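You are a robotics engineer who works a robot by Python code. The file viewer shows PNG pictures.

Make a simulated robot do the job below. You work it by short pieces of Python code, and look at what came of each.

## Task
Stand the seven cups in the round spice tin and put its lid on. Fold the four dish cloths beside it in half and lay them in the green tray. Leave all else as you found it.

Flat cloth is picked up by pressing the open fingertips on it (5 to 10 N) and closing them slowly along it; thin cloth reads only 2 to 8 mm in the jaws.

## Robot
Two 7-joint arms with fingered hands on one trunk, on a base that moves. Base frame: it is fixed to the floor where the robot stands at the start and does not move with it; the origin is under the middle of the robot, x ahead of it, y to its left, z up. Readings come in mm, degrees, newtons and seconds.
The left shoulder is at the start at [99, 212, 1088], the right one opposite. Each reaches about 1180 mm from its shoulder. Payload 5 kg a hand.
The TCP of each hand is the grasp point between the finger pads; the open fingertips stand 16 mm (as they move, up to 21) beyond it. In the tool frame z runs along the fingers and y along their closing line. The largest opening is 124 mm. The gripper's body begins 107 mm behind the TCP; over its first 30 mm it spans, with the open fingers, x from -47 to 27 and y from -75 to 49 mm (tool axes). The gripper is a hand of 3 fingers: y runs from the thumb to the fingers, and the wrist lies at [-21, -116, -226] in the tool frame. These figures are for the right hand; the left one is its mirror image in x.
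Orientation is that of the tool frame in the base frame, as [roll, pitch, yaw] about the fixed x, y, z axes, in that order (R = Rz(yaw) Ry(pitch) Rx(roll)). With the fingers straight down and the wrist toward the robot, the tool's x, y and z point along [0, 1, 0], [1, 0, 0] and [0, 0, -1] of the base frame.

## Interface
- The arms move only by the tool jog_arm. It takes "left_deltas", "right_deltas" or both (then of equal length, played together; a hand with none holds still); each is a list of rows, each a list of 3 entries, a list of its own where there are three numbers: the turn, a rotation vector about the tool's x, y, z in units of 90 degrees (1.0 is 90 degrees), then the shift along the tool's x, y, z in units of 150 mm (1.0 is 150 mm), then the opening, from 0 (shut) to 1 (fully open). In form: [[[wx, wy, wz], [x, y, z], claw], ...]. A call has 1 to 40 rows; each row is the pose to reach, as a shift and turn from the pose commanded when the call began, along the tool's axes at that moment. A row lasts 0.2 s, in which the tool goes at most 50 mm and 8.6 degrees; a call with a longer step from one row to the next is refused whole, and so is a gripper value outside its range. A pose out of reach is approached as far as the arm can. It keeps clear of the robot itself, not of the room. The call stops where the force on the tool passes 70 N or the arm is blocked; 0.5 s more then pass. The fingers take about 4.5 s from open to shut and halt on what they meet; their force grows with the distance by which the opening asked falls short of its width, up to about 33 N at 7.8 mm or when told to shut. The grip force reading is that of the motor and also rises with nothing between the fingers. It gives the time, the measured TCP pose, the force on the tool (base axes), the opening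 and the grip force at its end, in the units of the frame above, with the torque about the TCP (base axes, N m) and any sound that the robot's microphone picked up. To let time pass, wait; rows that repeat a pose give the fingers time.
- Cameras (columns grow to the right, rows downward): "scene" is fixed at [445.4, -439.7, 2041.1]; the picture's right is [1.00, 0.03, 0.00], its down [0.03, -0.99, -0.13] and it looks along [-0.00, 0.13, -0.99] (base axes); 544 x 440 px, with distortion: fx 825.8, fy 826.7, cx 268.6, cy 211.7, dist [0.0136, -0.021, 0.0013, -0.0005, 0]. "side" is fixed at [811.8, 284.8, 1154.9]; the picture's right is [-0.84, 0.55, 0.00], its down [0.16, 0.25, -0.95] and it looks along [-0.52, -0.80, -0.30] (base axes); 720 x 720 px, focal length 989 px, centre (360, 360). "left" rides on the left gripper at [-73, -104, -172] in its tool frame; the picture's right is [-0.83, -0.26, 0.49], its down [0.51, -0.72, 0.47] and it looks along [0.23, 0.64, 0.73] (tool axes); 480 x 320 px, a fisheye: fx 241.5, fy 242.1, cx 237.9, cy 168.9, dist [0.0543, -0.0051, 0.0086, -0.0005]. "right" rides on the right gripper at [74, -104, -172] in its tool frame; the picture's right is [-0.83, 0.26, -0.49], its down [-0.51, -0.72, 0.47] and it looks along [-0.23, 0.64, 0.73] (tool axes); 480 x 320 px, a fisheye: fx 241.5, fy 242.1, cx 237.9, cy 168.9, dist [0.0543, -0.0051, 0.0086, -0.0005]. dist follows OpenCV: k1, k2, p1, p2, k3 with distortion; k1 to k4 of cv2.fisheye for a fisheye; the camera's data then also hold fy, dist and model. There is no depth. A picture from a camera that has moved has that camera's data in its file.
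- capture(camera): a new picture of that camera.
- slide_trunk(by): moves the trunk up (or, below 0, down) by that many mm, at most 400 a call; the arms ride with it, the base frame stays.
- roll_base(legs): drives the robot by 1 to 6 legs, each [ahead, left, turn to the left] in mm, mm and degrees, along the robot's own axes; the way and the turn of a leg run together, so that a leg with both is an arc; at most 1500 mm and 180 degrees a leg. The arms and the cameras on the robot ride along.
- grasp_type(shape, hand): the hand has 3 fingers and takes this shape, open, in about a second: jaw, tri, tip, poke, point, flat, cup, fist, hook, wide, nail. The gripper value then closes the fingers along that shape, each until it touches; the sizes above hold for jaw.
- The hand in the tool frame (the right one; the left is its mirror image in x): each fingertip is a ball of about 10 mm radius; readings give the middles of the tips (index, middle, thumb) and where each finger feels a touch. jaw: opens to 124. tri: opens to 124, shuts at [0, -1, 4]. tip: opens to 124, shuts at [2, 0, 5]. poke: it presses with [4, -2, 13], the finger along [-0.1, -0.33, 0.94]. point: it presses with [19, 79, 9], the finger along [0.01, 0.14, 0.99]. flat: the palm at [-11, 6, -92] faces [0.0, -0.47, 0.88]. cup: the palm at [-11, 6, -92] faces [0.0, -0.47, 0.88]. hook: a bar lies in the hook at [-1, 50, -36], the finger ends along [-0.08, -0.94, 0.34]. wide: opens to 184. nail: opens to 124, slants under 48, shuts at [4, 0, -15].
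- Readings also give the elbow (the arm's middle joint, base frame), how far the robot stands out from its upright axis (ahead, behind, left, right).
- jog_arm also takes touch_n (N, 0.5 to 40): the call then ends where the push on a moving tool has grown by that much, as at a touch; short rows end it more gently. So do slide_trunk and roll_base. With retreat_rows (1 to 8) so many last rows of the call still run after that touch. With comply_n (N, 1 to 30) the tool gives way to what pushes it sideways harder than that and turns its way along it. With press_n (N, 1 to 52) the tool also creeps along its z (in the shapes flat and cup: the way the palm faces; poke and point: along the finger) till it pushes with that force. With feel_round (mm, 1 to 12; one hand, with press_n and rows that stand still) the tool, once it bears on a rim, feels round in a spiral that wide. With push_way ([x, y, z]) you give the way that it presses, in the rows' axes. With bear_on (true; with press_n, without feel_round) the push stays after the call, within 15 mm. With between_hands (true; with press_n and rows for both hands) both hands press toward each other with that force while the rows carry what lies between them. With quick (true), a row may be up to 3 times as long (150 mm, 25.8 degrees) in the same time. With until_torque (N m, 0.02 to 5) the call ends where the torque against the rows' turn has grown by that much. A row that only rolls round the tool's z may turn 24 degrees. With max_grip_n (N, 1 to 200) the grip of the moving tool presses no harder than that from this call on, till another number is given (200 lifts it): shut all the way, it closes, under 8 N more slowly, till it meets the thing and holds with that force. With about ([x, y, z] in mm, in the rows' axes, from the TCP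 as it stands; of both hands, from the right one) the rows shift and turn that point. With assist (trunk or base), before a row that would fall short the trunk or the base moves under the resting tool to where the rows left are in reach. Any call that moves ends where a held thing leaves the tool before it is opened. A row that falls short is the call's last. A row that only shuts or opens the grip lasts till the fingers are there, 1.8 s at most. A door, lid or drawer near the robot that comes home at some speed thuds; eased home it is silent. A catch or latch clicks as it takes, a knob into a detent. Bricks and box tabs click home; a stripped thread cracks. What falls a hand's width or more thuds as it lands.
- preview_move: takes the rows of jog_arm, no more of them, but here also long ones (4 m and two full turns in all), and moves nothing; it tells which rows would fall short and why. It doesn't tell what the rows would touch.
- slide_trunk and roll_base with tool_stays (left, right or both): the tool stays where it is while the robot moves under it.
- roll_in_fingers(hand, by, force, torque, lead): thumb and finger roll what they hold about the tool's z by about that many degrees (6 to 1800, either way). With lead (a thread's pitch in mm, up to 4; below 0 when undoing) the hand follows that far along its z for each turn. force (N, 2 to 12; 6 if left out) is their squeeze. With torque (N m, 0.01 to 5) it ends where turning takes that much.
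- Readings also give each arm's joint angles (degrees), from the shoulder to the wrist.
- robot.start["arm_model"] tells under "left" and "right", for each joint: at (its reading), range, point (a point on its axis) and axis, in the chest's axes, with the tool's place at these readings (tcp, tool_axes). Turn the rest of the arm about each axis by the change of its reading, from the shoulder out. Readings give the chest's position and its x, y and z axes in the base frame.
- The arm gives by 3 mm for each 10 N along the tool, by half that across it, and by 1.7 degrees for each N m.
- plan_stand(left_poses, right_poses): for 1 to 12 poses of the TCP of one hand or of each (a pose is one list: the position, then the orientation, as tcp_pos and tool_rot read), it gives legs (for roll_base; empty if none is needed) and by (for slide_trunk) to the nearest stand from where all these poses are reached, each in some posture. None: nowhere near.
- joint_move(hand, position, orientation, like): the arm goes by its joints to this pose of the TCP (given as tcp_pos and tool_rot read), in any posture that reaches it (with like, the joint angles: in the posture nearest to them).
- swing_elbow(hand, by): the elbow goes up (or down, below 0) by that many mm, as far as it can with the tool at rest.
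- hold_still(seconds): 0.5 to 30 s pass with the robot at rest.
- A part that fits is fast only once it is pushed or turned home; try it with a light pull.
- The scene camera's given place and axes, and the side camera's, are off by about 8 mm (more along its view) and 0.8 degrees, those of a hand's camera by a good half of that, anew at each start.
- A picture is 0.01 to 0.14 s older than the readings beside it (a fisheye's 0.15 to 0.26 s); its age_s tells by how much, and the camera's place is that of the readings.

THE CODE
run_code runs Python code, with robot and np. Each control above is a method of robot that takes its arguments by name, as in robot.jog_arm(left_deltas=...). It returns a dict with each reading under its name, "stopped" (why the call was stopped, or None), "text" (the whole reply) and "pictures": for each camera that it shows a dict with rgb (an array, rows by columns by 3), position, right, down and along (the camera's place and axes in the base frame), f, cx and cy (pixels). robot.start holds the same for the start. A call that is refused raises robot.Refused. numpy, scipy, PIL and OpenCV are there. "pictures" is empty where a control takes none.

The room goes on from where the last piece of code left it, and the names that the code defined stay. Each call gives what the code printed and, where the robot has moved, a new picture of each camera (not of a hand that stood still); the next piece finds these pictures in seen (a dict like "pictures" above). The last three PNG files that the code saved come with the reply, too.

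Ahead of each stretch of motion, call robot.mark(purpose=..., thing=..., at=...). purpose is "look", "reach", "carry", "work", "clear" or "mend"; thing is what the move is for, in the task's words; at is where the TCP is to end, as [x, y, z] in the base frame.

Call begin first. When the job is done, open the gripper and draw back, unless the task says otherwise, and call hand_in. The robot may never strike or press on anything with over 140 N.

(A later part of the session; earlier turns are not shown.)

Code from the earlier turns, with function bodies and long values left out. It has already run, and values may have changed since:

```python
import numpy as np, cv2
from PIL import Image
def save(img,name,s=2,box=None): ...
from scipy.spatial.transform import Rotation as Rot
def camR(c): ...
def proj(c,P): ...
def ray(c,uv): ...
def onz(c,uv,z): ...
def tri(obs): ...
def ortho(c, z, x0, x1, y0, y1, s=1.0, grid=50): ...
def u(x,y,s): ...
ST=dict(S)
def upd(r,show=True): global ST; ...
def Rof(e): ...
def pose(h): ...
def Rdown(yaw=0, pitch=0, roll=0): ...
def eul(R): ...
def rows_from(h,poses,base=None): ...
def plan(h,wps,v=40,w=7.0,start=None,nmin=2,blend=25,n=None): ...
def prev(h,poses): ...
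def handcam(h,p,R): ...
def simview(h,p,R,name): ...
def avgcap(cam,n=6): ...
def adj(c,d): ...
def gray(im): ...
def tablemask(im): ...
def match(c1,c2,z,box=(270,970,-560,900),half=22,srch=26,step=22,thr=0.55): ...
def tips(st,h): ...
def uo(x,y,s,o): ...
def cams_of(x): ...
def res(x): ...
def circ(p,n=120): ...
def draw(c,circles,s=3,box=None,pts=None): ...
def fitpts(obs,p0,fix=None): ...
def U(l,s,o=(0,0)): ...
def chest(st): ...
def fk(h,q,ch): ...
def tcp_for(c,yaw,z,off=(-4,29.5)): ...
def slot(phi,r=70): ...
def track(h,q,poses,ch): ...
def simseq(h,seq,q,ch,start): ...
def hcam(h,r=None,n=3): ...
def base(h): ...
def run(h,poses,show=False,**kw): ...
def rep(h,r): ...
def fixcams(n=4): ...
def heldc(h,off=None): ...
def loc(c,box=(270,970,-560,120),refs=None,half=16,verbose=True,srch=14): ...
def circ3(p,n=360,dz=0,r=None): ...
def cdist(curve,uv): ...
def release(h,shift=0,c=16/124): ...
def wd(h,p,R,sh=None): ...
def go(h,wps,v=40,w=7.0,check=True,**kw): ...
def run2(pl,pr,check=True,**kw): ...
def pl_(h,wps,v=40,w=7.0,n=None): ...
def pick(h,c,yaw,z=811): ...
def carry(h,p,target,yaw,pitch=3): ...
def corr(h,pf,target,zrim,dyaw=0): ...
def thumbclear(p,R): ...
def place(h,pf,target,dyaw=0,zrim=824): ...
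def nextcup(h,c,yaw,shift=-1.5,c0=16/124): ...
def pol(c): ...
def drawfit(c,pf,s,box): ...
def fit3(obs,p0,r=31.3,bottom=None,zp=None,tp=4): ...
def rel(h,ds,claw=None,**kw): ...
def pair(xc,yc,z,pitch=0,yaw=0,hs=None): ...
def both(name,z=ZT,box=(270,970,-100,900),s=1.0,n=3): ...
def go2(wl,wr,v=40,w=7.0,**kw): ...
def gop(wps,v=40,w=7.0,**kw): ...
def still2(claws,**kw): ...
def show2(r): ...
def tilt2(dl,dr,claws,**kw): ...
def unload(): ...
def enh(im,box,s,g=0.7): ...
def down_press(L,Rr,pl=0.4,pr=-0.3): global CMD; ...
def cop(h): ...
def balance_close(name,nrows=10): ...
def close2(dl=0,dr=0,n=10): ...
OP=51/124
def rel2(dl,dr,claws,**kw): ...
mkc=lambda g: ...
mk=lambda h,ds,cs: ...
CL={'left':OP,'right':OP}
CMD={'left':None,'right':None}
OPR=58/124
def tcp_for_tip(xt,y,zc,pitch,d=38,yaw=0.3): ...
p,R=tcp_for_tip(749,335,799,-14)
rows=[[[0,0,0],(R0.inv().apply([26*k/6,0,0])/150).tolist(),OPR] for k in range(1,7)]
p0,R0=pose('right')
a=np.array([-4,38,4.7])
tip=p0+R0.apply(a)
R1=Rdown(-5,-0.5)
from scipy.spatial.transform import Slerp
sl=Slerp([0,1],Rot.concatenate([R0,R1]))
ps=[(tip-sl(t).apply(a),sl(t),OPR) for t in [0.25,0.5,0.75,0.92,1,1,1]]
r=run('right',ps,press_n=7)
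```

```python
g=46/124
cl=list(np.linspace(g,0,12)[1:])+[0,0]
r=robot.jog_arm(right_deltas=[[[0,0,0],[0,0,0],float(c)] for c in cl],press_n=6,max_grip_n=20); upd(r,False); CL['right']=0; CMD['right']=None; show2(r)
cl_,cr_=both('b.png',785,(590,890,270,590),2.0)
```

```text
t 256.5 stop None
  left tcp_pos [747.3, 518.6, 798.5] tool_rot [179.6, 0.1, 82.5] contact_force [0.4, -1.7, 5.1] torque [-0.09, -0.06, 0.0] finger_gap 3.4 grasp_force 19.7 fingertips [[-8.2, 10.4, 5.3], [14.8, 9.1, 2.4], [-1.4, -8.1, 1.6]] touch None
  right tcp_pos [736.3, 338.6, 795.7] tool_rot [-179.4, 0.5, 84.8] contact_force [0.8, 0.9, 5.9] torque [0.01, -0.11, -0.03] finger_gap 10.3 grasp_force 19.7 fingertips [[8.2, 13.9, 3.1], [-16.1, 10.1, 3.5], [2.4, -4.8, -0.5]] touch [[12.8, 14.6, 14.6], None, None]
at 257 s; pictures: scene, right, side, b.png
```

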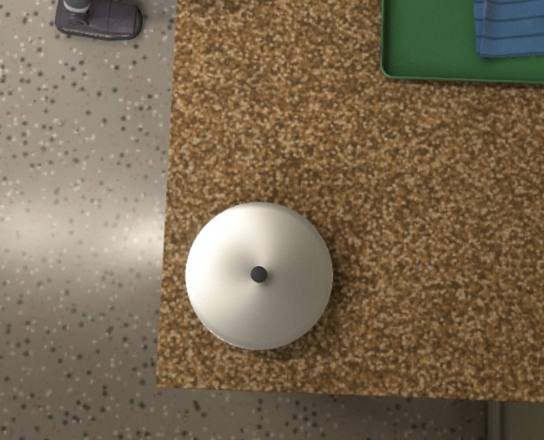

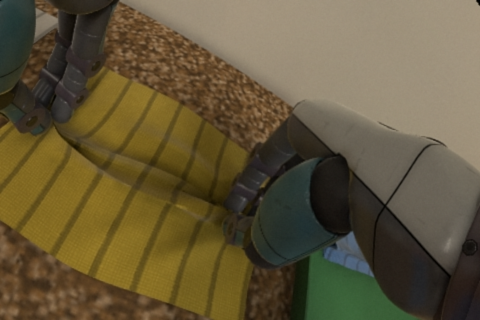

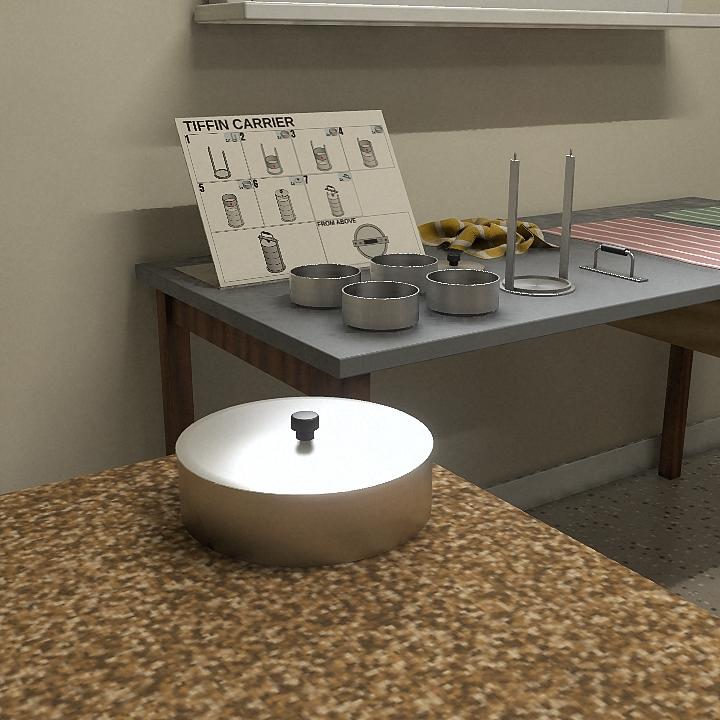

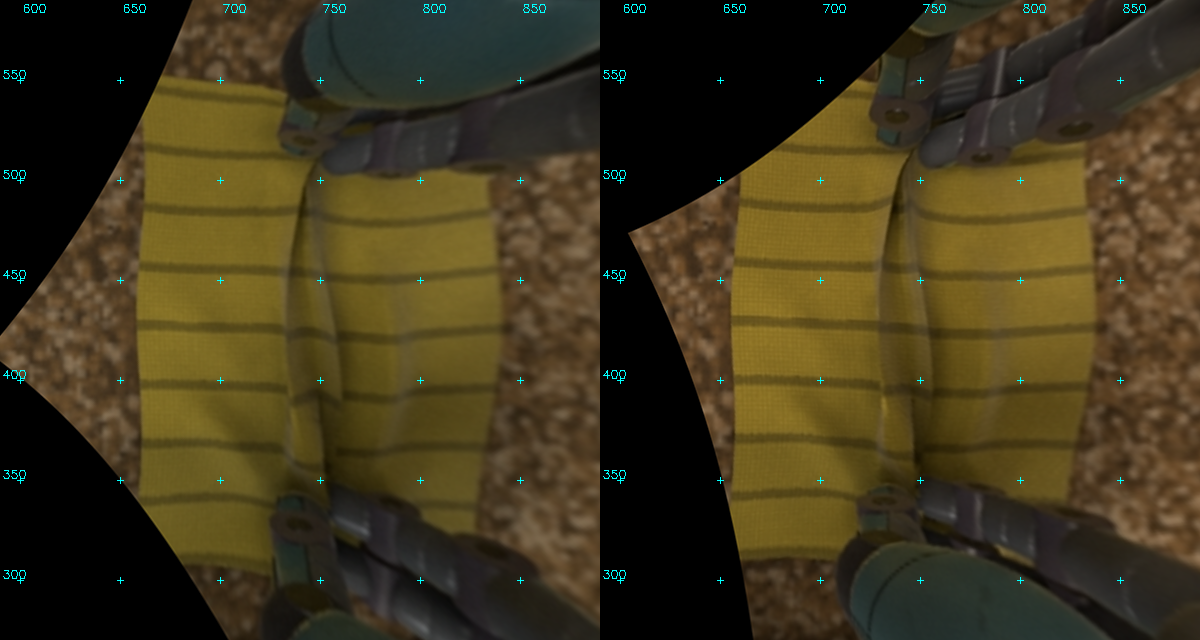

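```python
robot.mark(purpose='work',thing='yellow dish cloth',at=[750,428.6,930])
unload()
HSY=90.5
def pairy(x,y,z,pitch=0,yaw=0,hs=HSY,toeR=1):
    L,Rr=pair(x,y,z,pitch,yaw,hs); return (L,(Rr[0],Rdown(yaw+toeR,pitch)))
r=gop([(pairy(741.8,428.6,820,0,-3.5,toeR=-1),0,8),(pairy(741.8,428.6,895,0,-2,toeR=2),0,16),(pairy(750,425,932,0,0,toeR=4),0,20)],v=16)
print(ST['left_contact_force'],ST['right_contact_force'])
```

```text
left t 259.5 stop None pos [749.5, 515.9, 931.5] rot [-179.6, -0.1, 85.9] F [0.0, 0.0, -0.1] gap 3.1 grip 20.5 tips [[-8.2, 10.4, 5.3], [15.1, 8.0, 3.6], [-1.4, -8.1, 1.6]] elbow [347.2, 878.9, 1126.9]
right pos [750.1, 334.6, 931.0] rot [-179.6, -0.2, 94.1] F [-0.2, 0.2, -0.2] gap 7.5 grip 20.4 tips [[9.0, 15.7, 4.4], [-16.8, 9.6, 2.6], [1.8, -4.0, 1.7]] elbow [307.8, 75.8, 967.9]
[0.0, 0.0, -0.1] [-0.2, 0.2, -0.2]
at 260 s; pictures: scene, right, left, side
```

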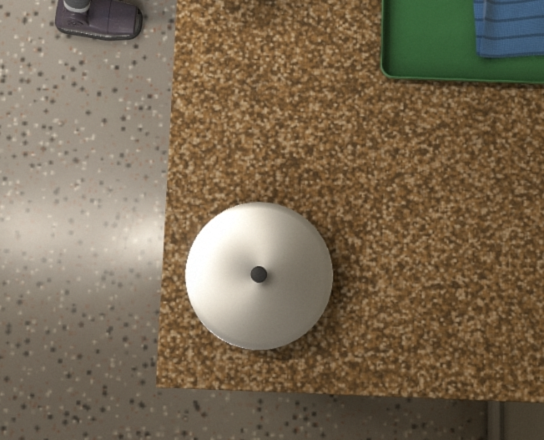

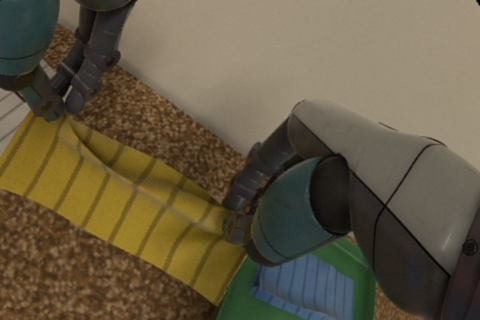

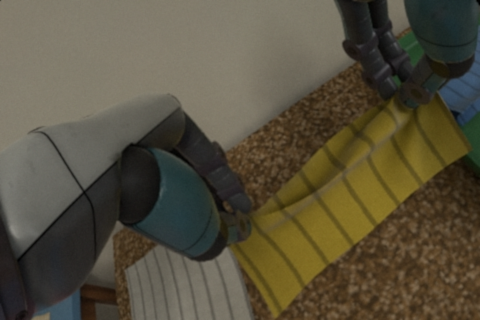

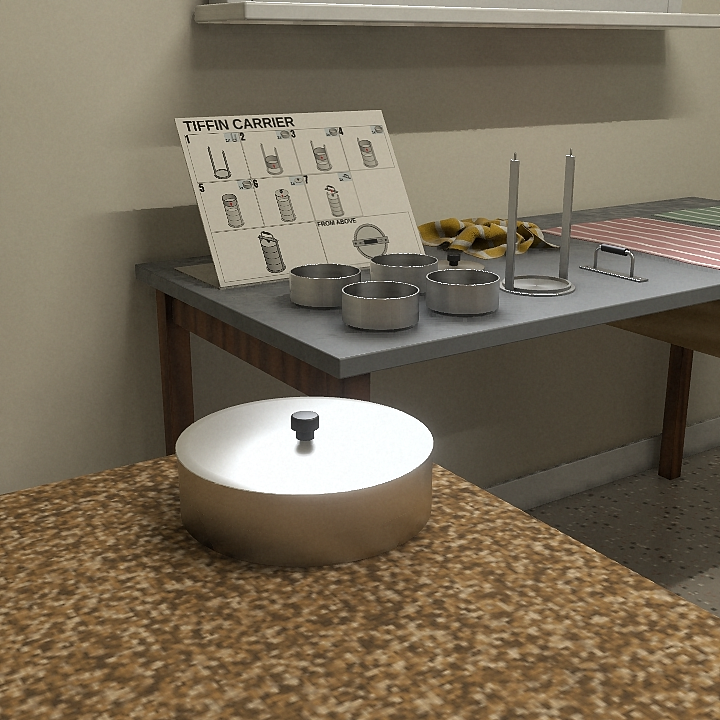

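```python
print(ST['clock'],ST['left_tcp_pos'],ST['right_tcp_pos'],ST['left_finger_gap'],ST['right_finger_gap'],CMD,CL)
cl_=hcam('left'); cr_=hcam('right')
save(cl_['rgb'],'l.png',3,(200,40,480,320)); save(cr_['rgb'],'r.png',3,(0,60,390,320))
```

```text
259.5 [749.5, 515.9, 931.5] [750.1, 334.6, 931.0] 3.1 7.5 {'left': (array([750. , 515.5, 932. ]), Rotation.from_matrix(array([[ 0.1,  1. ,  0. ],
                            [ 1. , -0.1, -0. ],
                            [ 0. ,  0. , -1. ]]))), 'right': (array([750. , 334.5, 932. ]), Rotation.from_matrix(array([[-0.1,  1. ,  0. ],
                            [ 1. ,  0.1,  0. ],
                            [ 0. ,  0. , -1. ]])))} {'left': np.float64(0.0), 'right': np.float64(0.0)}
at 261 s; pictures: l.png, r.png
```

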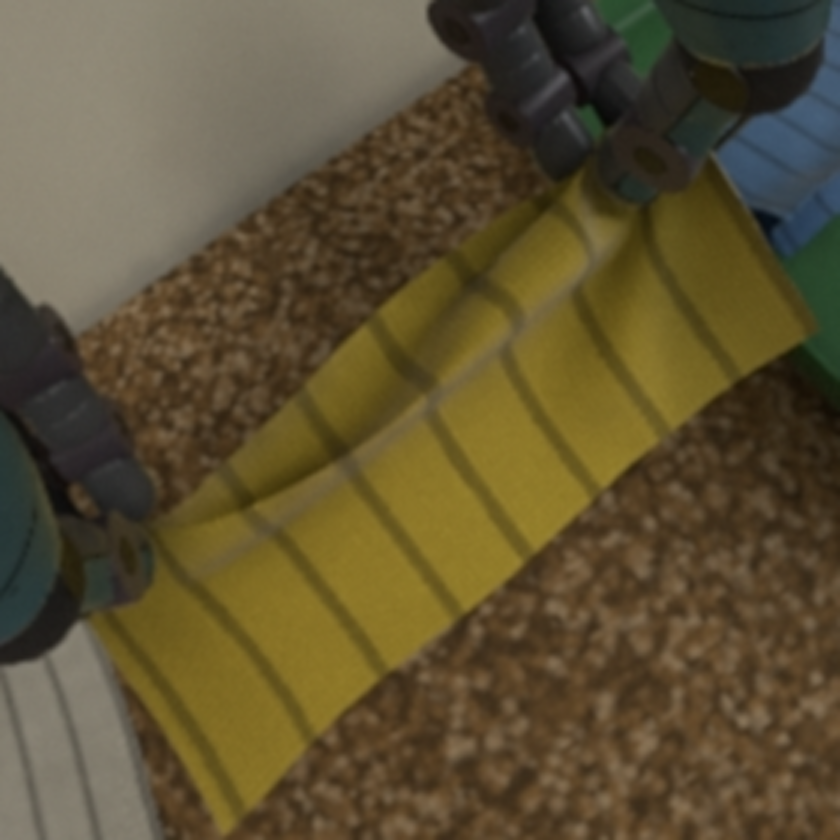

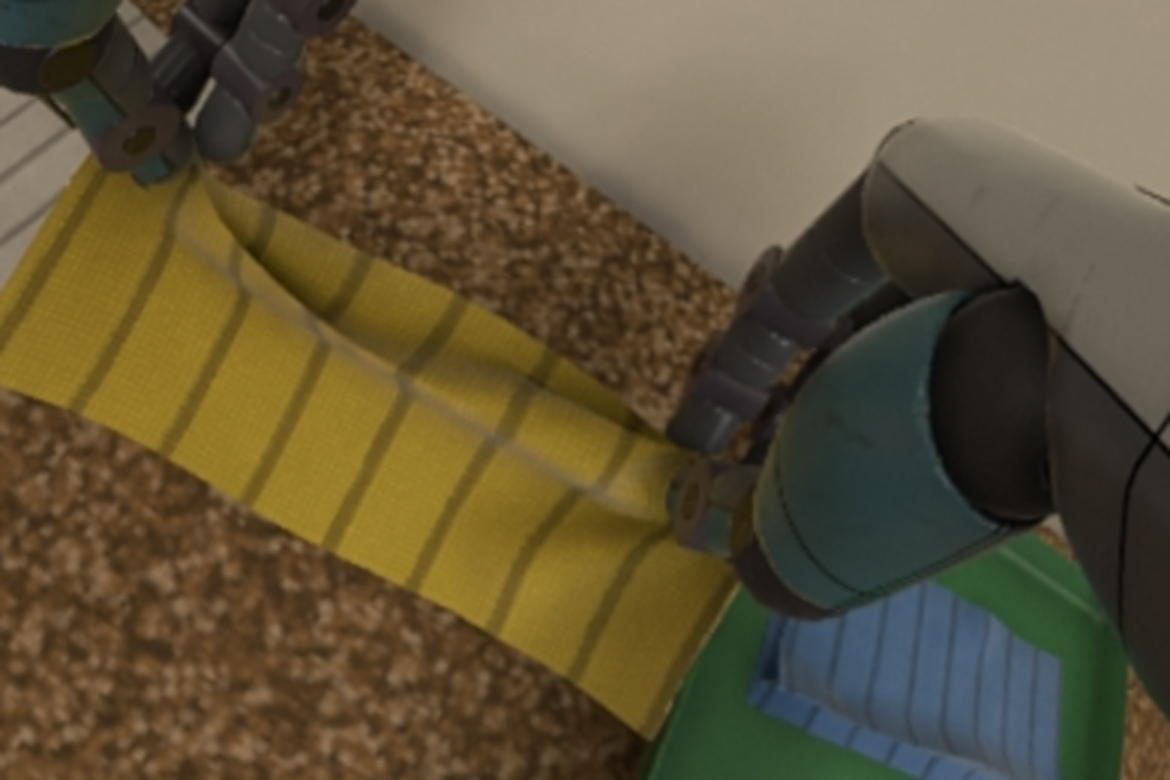

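```python
Lp=[(315,742),(387,672),(460,612),(530,555),(598,493),(668,433),(740,378),(818,330)]
Rp=[(78,410),(165,452),(247,503),(328,550),(410,590),(493,635),(572,682),(648,738)]
for a,b in zip(Lp,Rp):
    print(tri([(cl_,(200+a[0]/3,40+a[1]/3)),(cr_,(b[0]/3,60+b[1]/3))]))
print('far')
for a,b in zip([(228,462),(303,392),(376,318),(452,255)],[(272,210),(368,257),(460,297),(552,352)]):
    print(tri([(cl_,(200+a[0]/3,40+a[1]/3)),(cr_,(b[0]/3,60+b[1]/3))]))
```

```text
(array([677.2, 497.9, 887.7]), [[0.1, 0.2], [0.1, -0.2]])
(array([684.8, 471.2, 883.2]), [[0.5, 0.7], [0.4, -0.7]])
(array([689.2, 444.6, 876.1]), [[1.0, 1.2], [0.7, -1.4]])
(array([692.6, 417.5, 871. ]), [[1.2, 1.4], [0.8, -1.6]])
(array([695.1, 390.4, 874.4]), [[1.2, 1.3], [0.7, -1.6]])
(array([695.6, 362.4, 877.8]), [[1.3, 1.4], [0.7, -1.8]])
(array([693. , 336.1, 885.1]), [[1.3, 1.3], [0.7, -1.7]])
(array([686.4, 310.3, 893.3]), [[1.4, 1.3], [0.6, -1.8]])
far
(array([739.6, 474.7, 938.1]), [[0.8, 1.0], [0.6, -1.1]])
(array([749.3, 449. , 930.7]), [[0.7, 0.8], [0.5, -0.9]])
(array([753.1, 421.9, 934.6]), [[0.6, 0.7], [0.5, -0.8]])
(array([758. , 393.2, 930.5]), [[0.8, 0.9], [0.6, -1.1]])
at 261 s; pictures: none, as the robot has not moved
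```

```python
def ony(c,uv,y):
    d=ray(c,uv)[0]; t=(y-c['position'][1])/d[1]; return c['position']+d*t
print(cl_['position'],cr_['position'])
ys=[511.5-29*k for k in range(8)]
for a,b,y in zip(Lp,Rp,ys):
    print(y,ony(cl_,(200+a[0]/3,40+a[1]/3),y).round(),ony(cr_,(b[0]/3,60+b[1]/3),y).round())
print('left corner',ony(cl_,(200+226/3,40+835/3),545).round())
```

```text
[ 646.2  452.2 1096.7] [ 648.5  399.  1099.8]
511.5 [687. 512. 826.] [681. 512. 858.]
482.5 [709. 482. 758.] [690. 482. 849.]
453.5 [ 639.  454. 1135.] [696. 454. 831.]
424.5 [685. 424. 916.] [708. 424. 781.]
395.5 [693. 396. 893.] [ 666.  396. 1010.]
366.5 [695. 366. 888.] [689. 366. 903.]
337.5 [694. 338. 888.] [690. 338. 890.]
308.5 [689. 308. 891.] [685. 308. 889.]
left corner [667. 545. 857.]
at 261 s; pictures: none, as the robot has not moved
```

```python
robot.mark(purpose='carry',thing='yellow dish cloth',at=[856,97,915])
r=gop([(pair(800,260,932,18,0,90.5),0,30),(pair(850,110,925,35,0,90.3),0,24),(pair(856,97,915,37,0,90.3),0,10)],v=30,w=5)
print(ST['left_contact_force'],ST['right_contact_force'])
cl_=hcam('left'); cr_=hcam('right')
save(cl_['rgb'],'l.png',2); save(cr_['rgb'],'r.png',2)
```

```text
left t 264.4 stop None pos [856.6, 187.9, 913.6] rot [143.2, 0.0, 86.0] F [0.0, 0.0, 0.1] gap 3.1 grip 20.0 tips [[-8.2, 10.4, 5.3], [15.1, 8.0, 3.6], [-1.4, -8.1, 1.6]] elbow [405.1, 605.0, 1055.9]
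right pos [856.1, 6.3, 912.9] rot [143.3, -0.2, 93.6] F [0.6, 0.7, -0.8] gap 6.0 grip 19.6 tips [[9.0, 15.7, 4.4], [-15.5, 8.6, 3.4], [1.8, -4.0, 1.7]] elbow [193.9, -92.0, 979.0]
[0.0, 0.0, 0.1] [0.6, 0.7, -0.8]
at 265 s; pictures: scene, right, left, side, l.png, r.png
```

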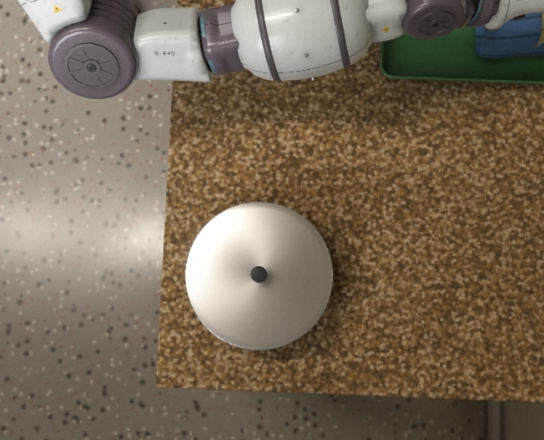

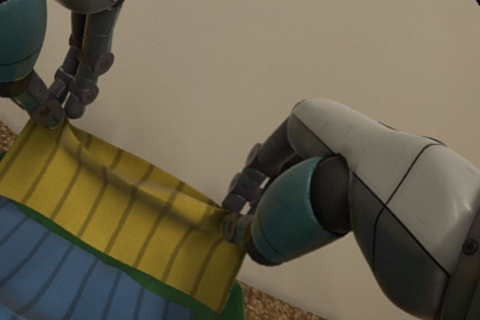

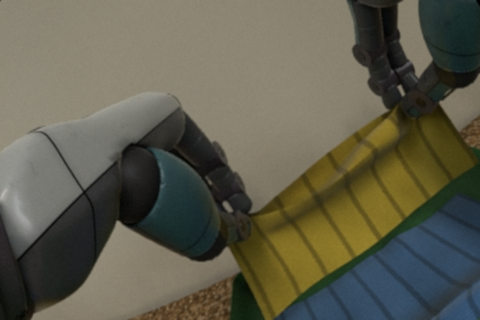

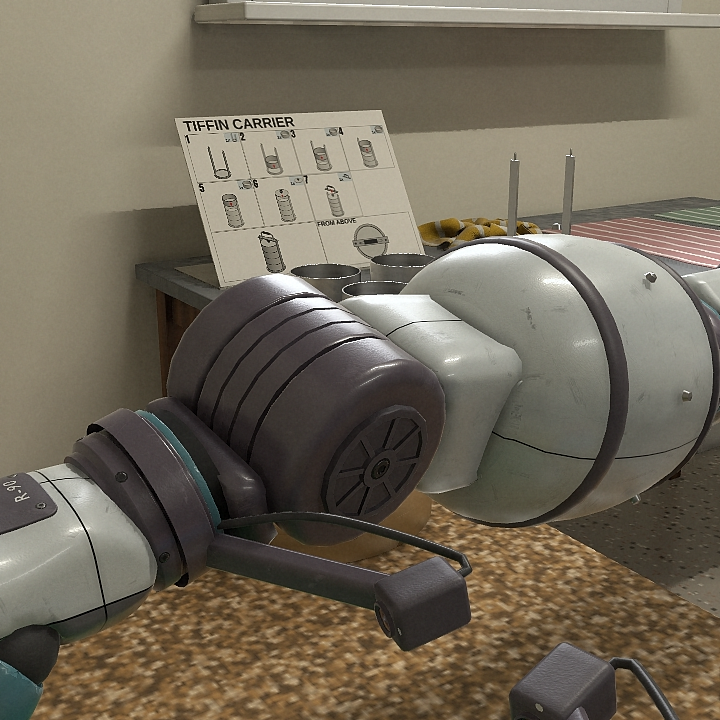

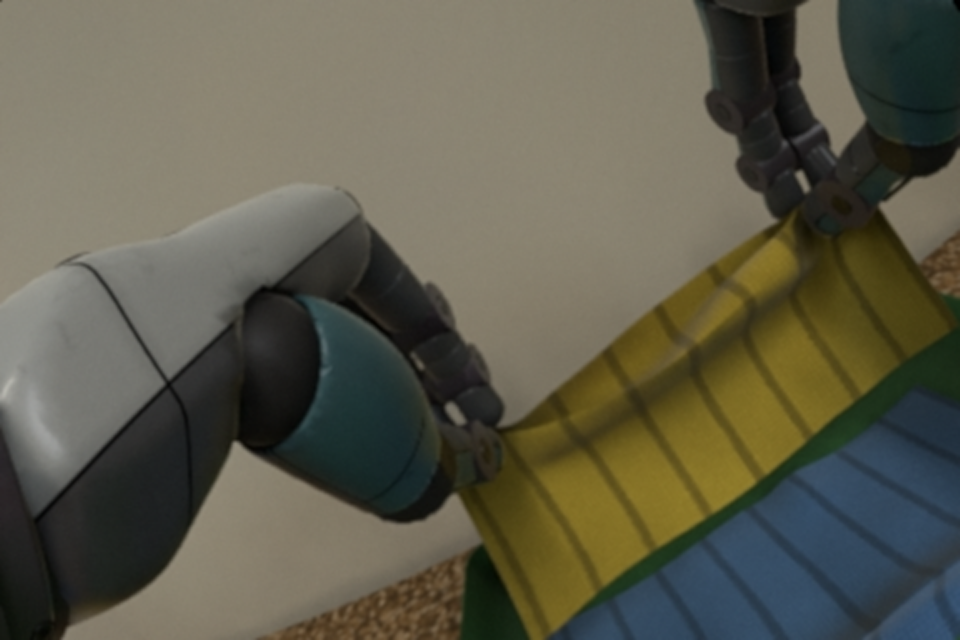

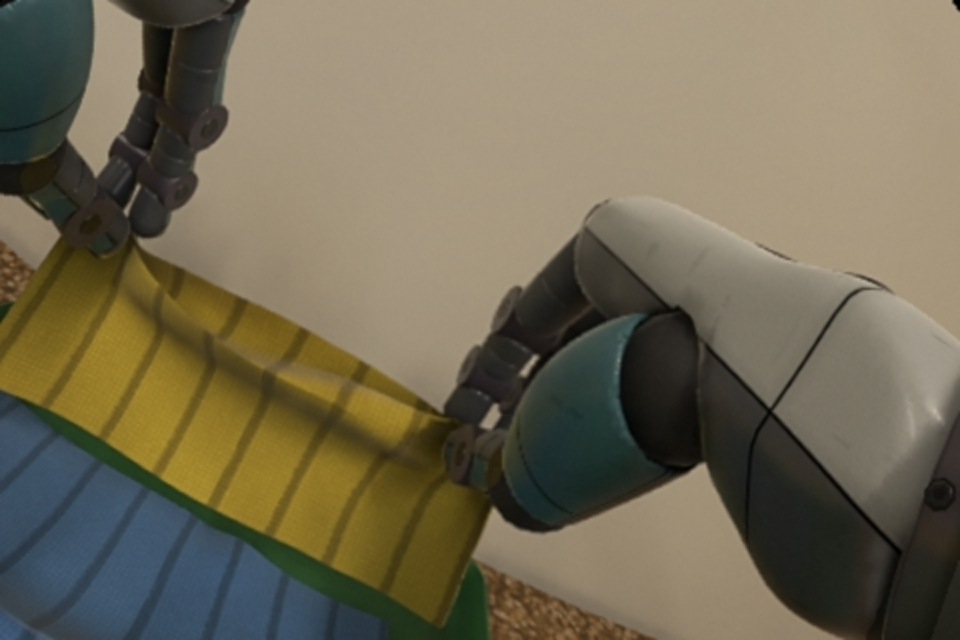

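```python
Lp=[(600,592),(655,548),(710,512),(762,476),(811,437),(860,395),(908,356),(955,325)]
Rp=[(83,428),(155,472),(208,505),(268,537),(326,565),(383,596),(441,626)]
for a,b in zip(Lp[1:],Rp): print(tri([(cl_,(a[0]/2,a[1]/2)),(cr_,(b[0]/2,b[1]/2))]))
ys=[183.5-29*k for k in range(8)]
for a,y in list(zip(Lp,ys))[4:]: print(ony(cl_,(a[0]/2,a[1]/2),y).round())
for b,y in list(zip(Rp,ys[1:]))[:2]: print(ony(cr_,(b[0]/2,b[1]/2),y).round())
print(cl_['position'],cr_['position'])
Image.fromarray(np.concatenate([ortho(cl_,790,700,970,-100,290,1.5,50),ortho(cr_,790,700,970,-100,290,1.5,50)],1)).save('b.png')
```

```text
(array([805.3, 142.7, 854.8]), [[0.4, 0.6], [0.4, -0.6]])
(array([829.4, 117.5, 833.8]), [[0.2, 0.3], [0.2, -0.3]])
(array([830.5,  90.8, 833.9]), [[0.4, 0.6], [0.3, -0.7]])
(array([836. ,  61.8, 830.9]), [[0.7, 0.9], [0.5, -1.0]])
(array([832.3,  34.3, 836.8]), [[1.0, 1.1], [0.6, -1.4]])
(array([827.2,   7.2, 841. ]), [[1.6, 1.6], [0.7, -2.1]])
(array([827.1, -24. , 837.7]), [[1.1, 1.1], [0.5, -1.4]])
[823.  68. 844.]
[826.  38. 844.]
[826.  10. 845.]
[824. -20. 843.]
[825. 154. 833.]
[854. 126. 809.]
[673.4 129.5 984.8] [672.5  66.5 989.6]
at 265 s; pictures: b.png
```

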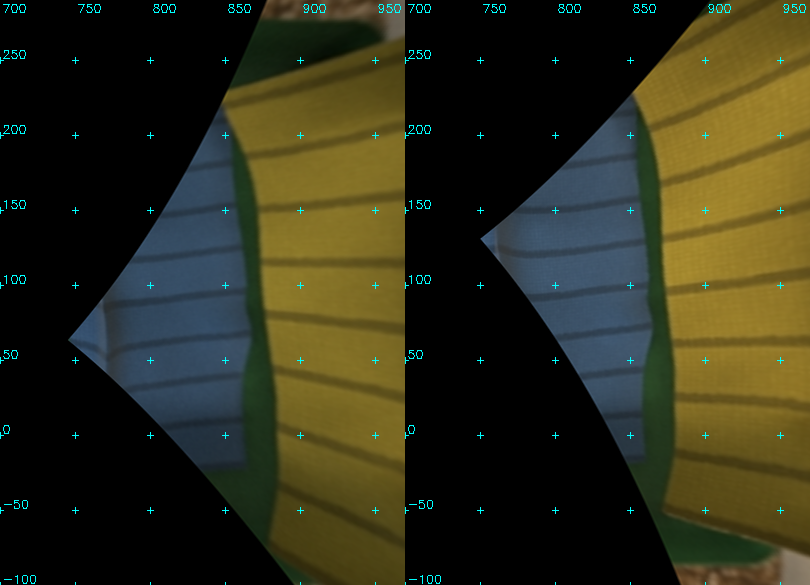

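```python
robot.mark(purpose='work',thing='yellow dish cloth',at=[775,97,824])
H=90.3
r=gop([(pair(873,97,882,41,0,H),0,14),(pair(868,97,873,41,0,H),0,8),(pair(850,97,870,41,0,H),0,10),(pair(826,97,864,41,0,H),0,12),(pair(800,97,850,40,0,H),0,12),(pair(784,97,836,39,0,H),0,10),(pair(775,97,825,38,0,H),0,8)],v=12,w=5)
print(ST['left_contact_force'],ST['right_contact_force'])
cl_,cr_=both('b.png',797,(650,970,-100,290),1.6)
```

```text
left t 269.5 stop None pos [775.7, 187.4, 823.9] rot [141.9, -0.1, 86.0] F [0.1, -0.2, 0.4] gap 3.1 grip 20.2 tips [[-8.2, 10.4, 5.3], [15.1, 8.0, 3.6], [-1.4, -8.1, 1.6]] elbow [359.0, 619.9, 1000.0]
right pos [774.3, 6.6, 824.2] rot [142.2, 0.0, 93.9] F [0.6, 0.7, -0.7] gap 6.0 grip 20.2 tips [[9.0, 15.7, 4.4], [-15.5, 8.6, 3.4], [1.8, -4.0, 1.7]] elbow [106.0, -80.0, 938.2]
[0.1, -0.2, 0.4] [0.6, 0.7, -0.7]
at 270 s; pictures: scene, right, left, side, b.png
```

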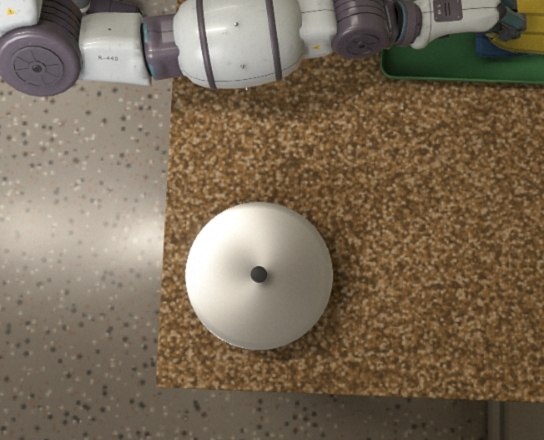

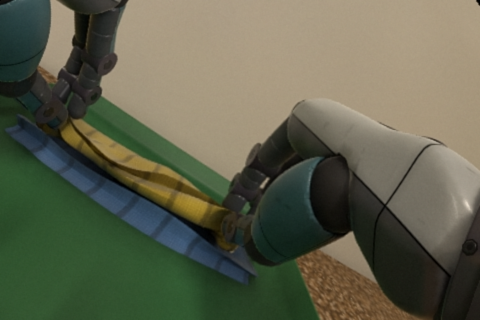

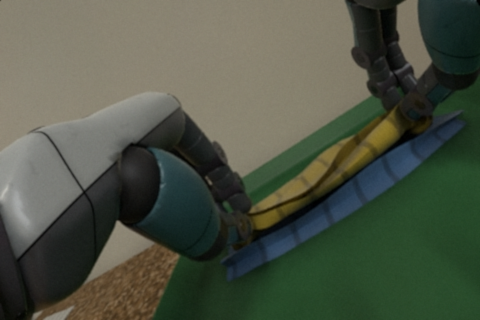

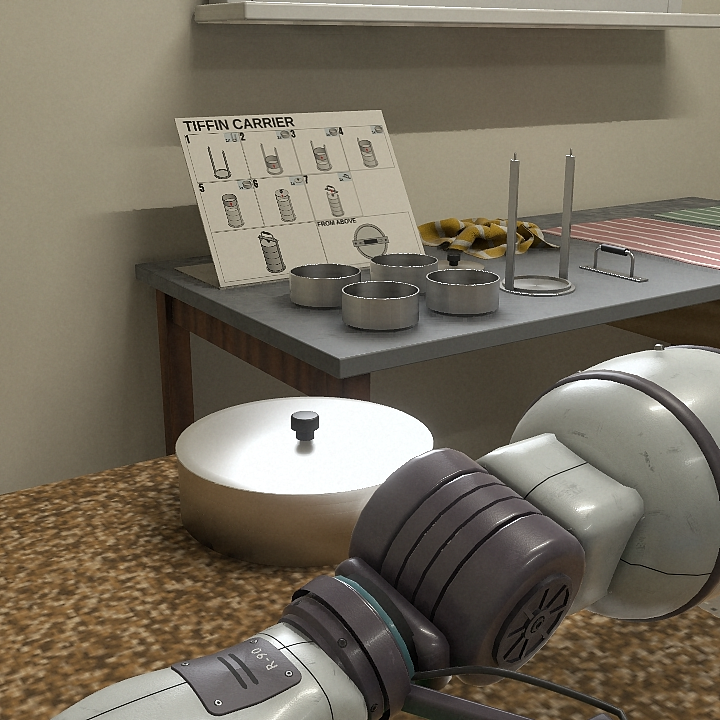

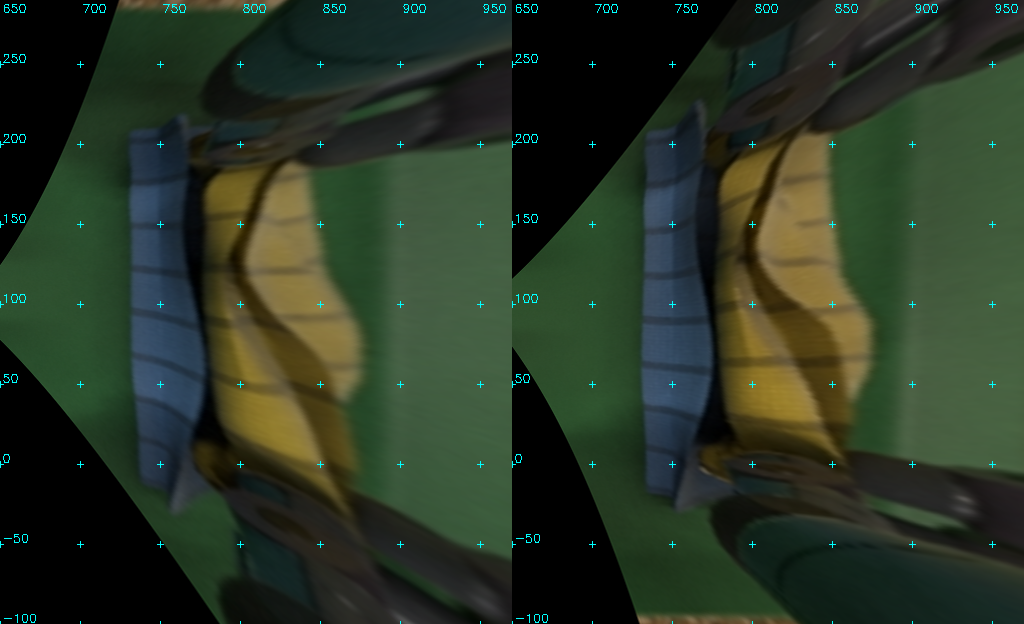

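```python
save(cl_['rgb'],'l.png',4,(200,70,480,300)); save(cr_['rgb'],'r.png',4,(0,70,290,300))
sc=robot.capture(camera='scene')['pictures']['scene']; save(sc['rgb'],'s.png',8,(440,0,544,90))
```

```text
at 270 s; pictures: l.png, r.png, s.png
```

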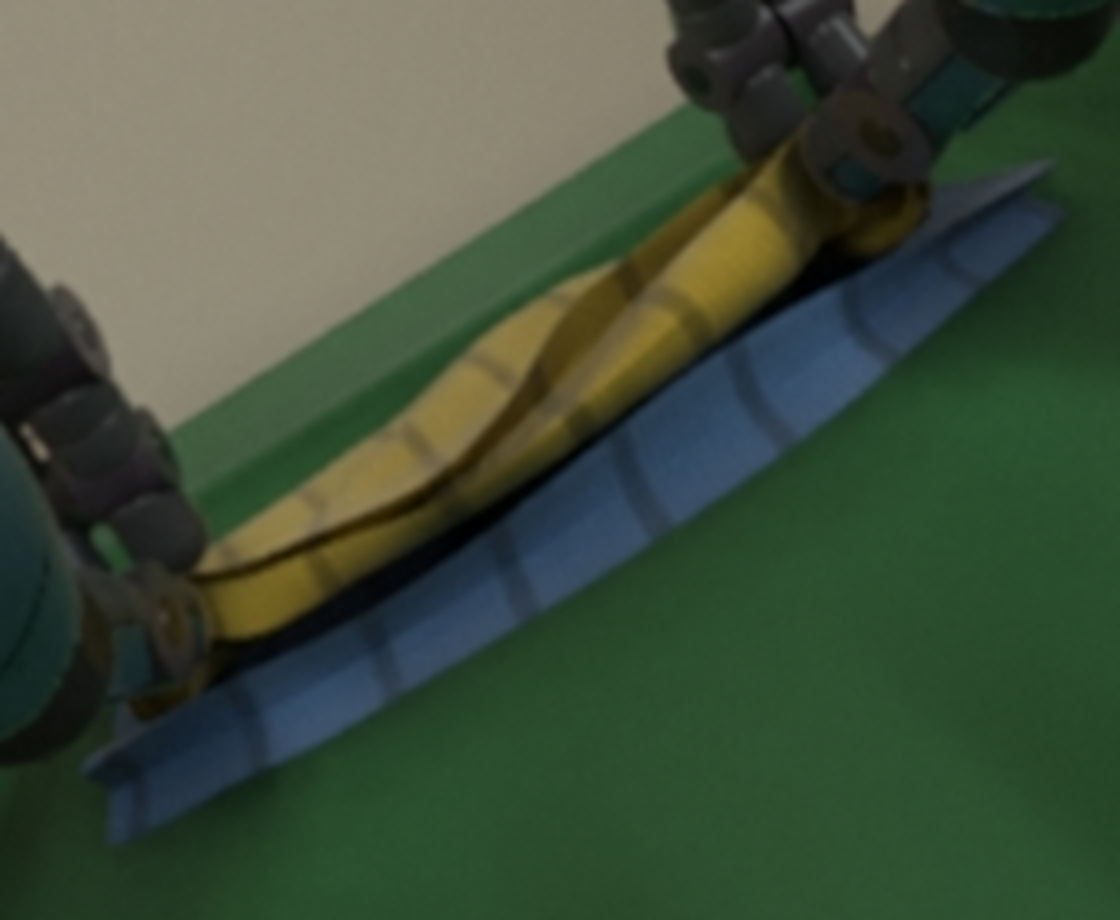

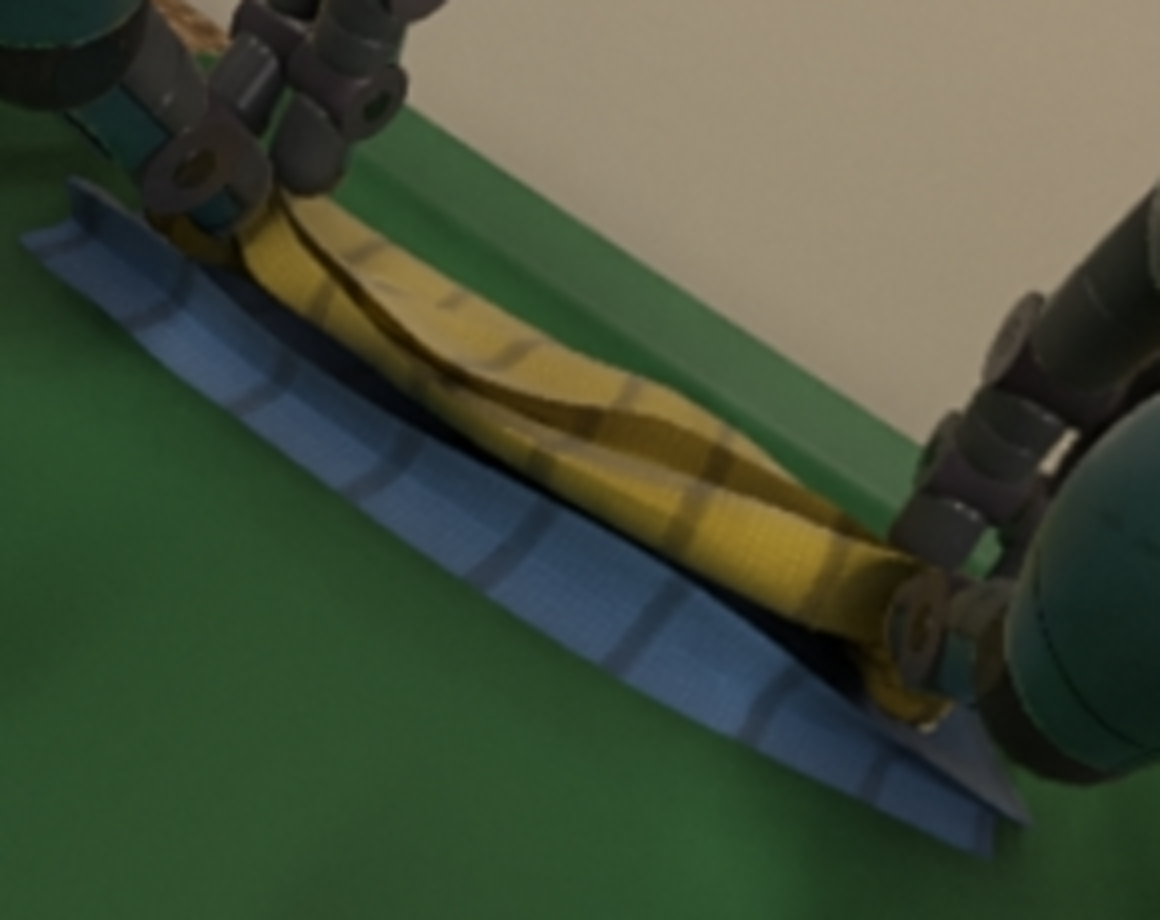

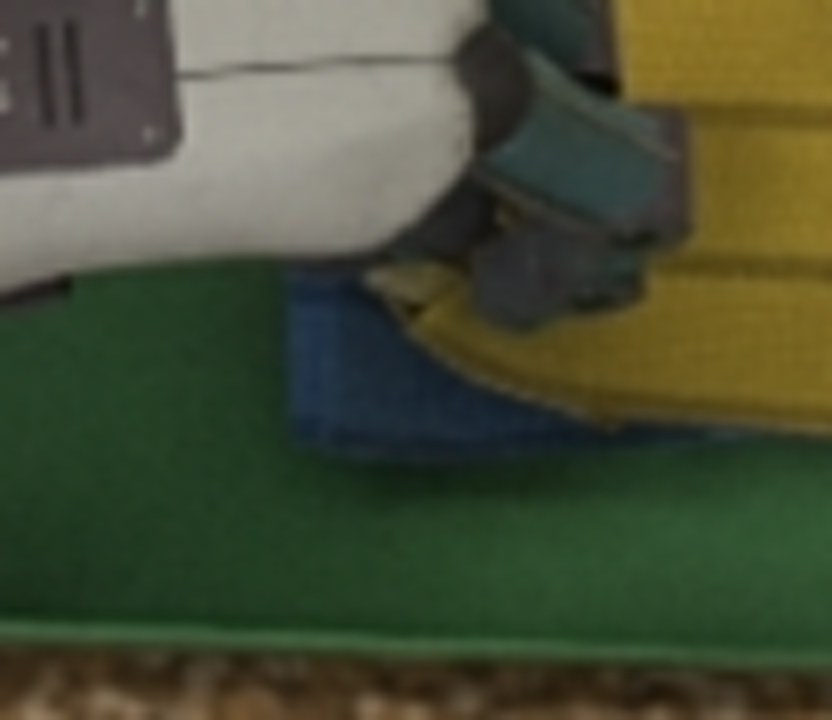

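```python
print(ST['clock'],ST['left_tcp_pos'],ST['right_tcp_pos'],ST['left_finger_gap'],ST['right_finger_gap'])
robot.mark(purpose='clear',thing='yellow dish cloth',at=[735,110,905])
H=90.3
CL['left']=4/124; CL['right']=6/124
r=gop([(pair(774,97,828,38,0,H),14/124,1.3),(pair(772,97,835,38,0,H),28/124,2.2),(pair(760,97,841,38,0,H),32/124,5),(pair(735,97,858,32,0,H),40/124,12),(pair(735,110,905,8,0,93),OP,18)],v=14,w=6)
cl_,cr_=both('b.png',800,(650,970,-100,290),1.6)
```

```text
269.5 [775.7, 187.4, 823.9] [774.3, 6.6, 824.2] 3.1 6.0
left t 273.6 stop None pos [735.3, 203.1, 903.9] rot [172.2, 0.0, 85.7] F [-0.2, 0.3, -0.1] gap 48.4 grip 0.0 tips [[-8.6, 35.1, 5.0], [15.9, 34.5, 5.3], [-0.3, -35.7, 3.8]] elbow [398.9, 629.3, 1049.0]
right pos [734.4, 16.6, 904.2] rot [172.1, 0.0, 94.0] F [0.0, 0.2, 0.1] gap 49.9 grip 0.1 tips [[9.2, 35.2, 5.7], [-15.8, 34.7, 4.7], [0.4, -35.9, 3.4]] elbow [177.0, -138.0, 1011.0]
at 274 s; pictures: scene, right, left, side, b.png
```

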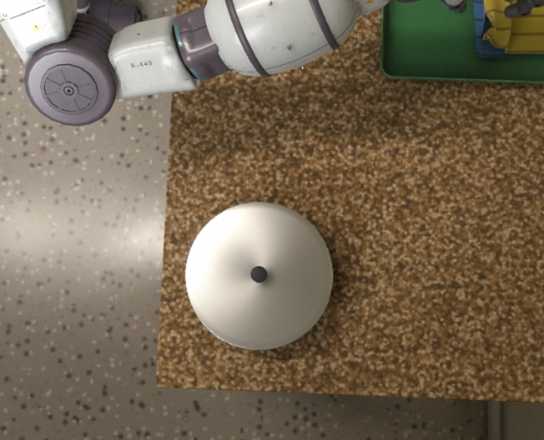

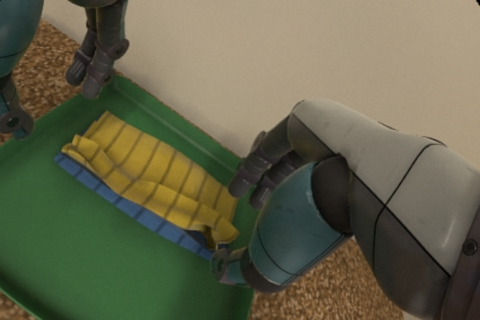

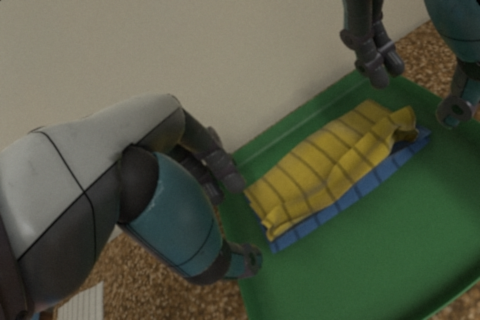

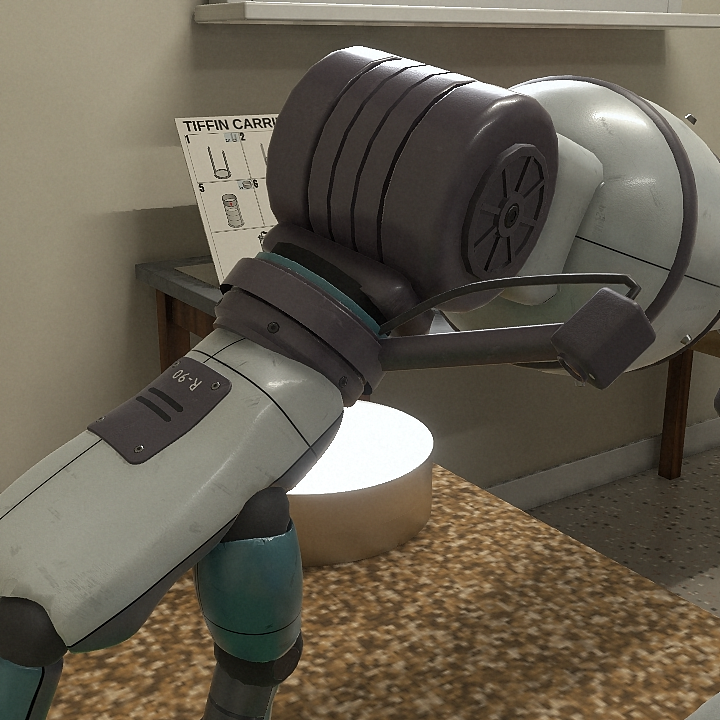

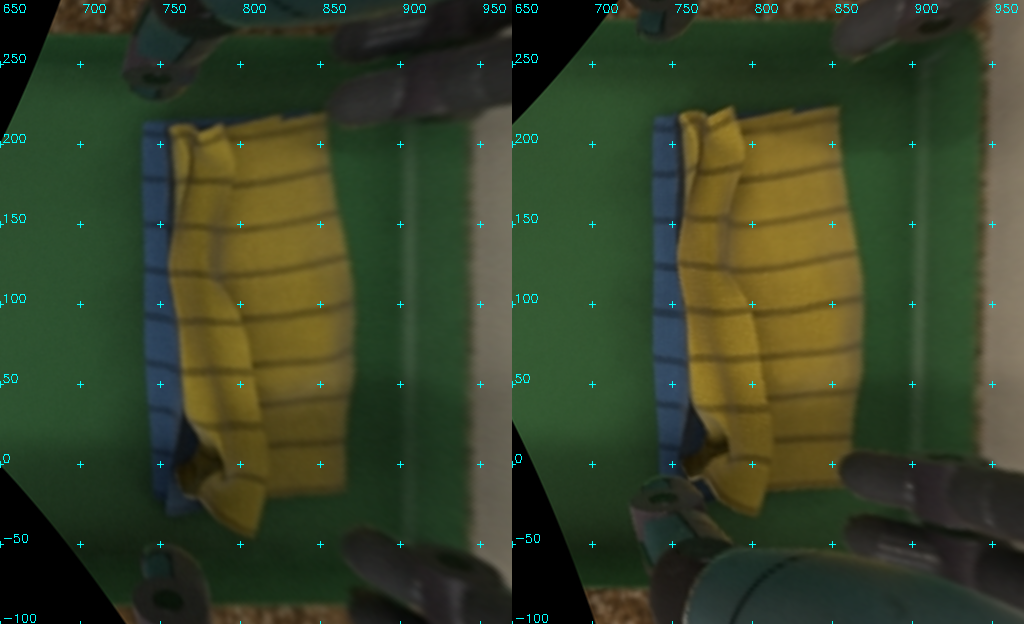

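```python
cl_=hcam('left',n=5); cr_=hcam('right',n=5)
save(cl_['rgb'],'l.png',6,(235,85,445,265)); save(cr_['rgb'],'r.png',6,(45,100,255,280))
sc=avgcap('scene',5); save(sc['rgb'],'s.png',8,(440,0,544,90))
```

```text
at 274 s; pictures: l.png, r.png, s.png
```

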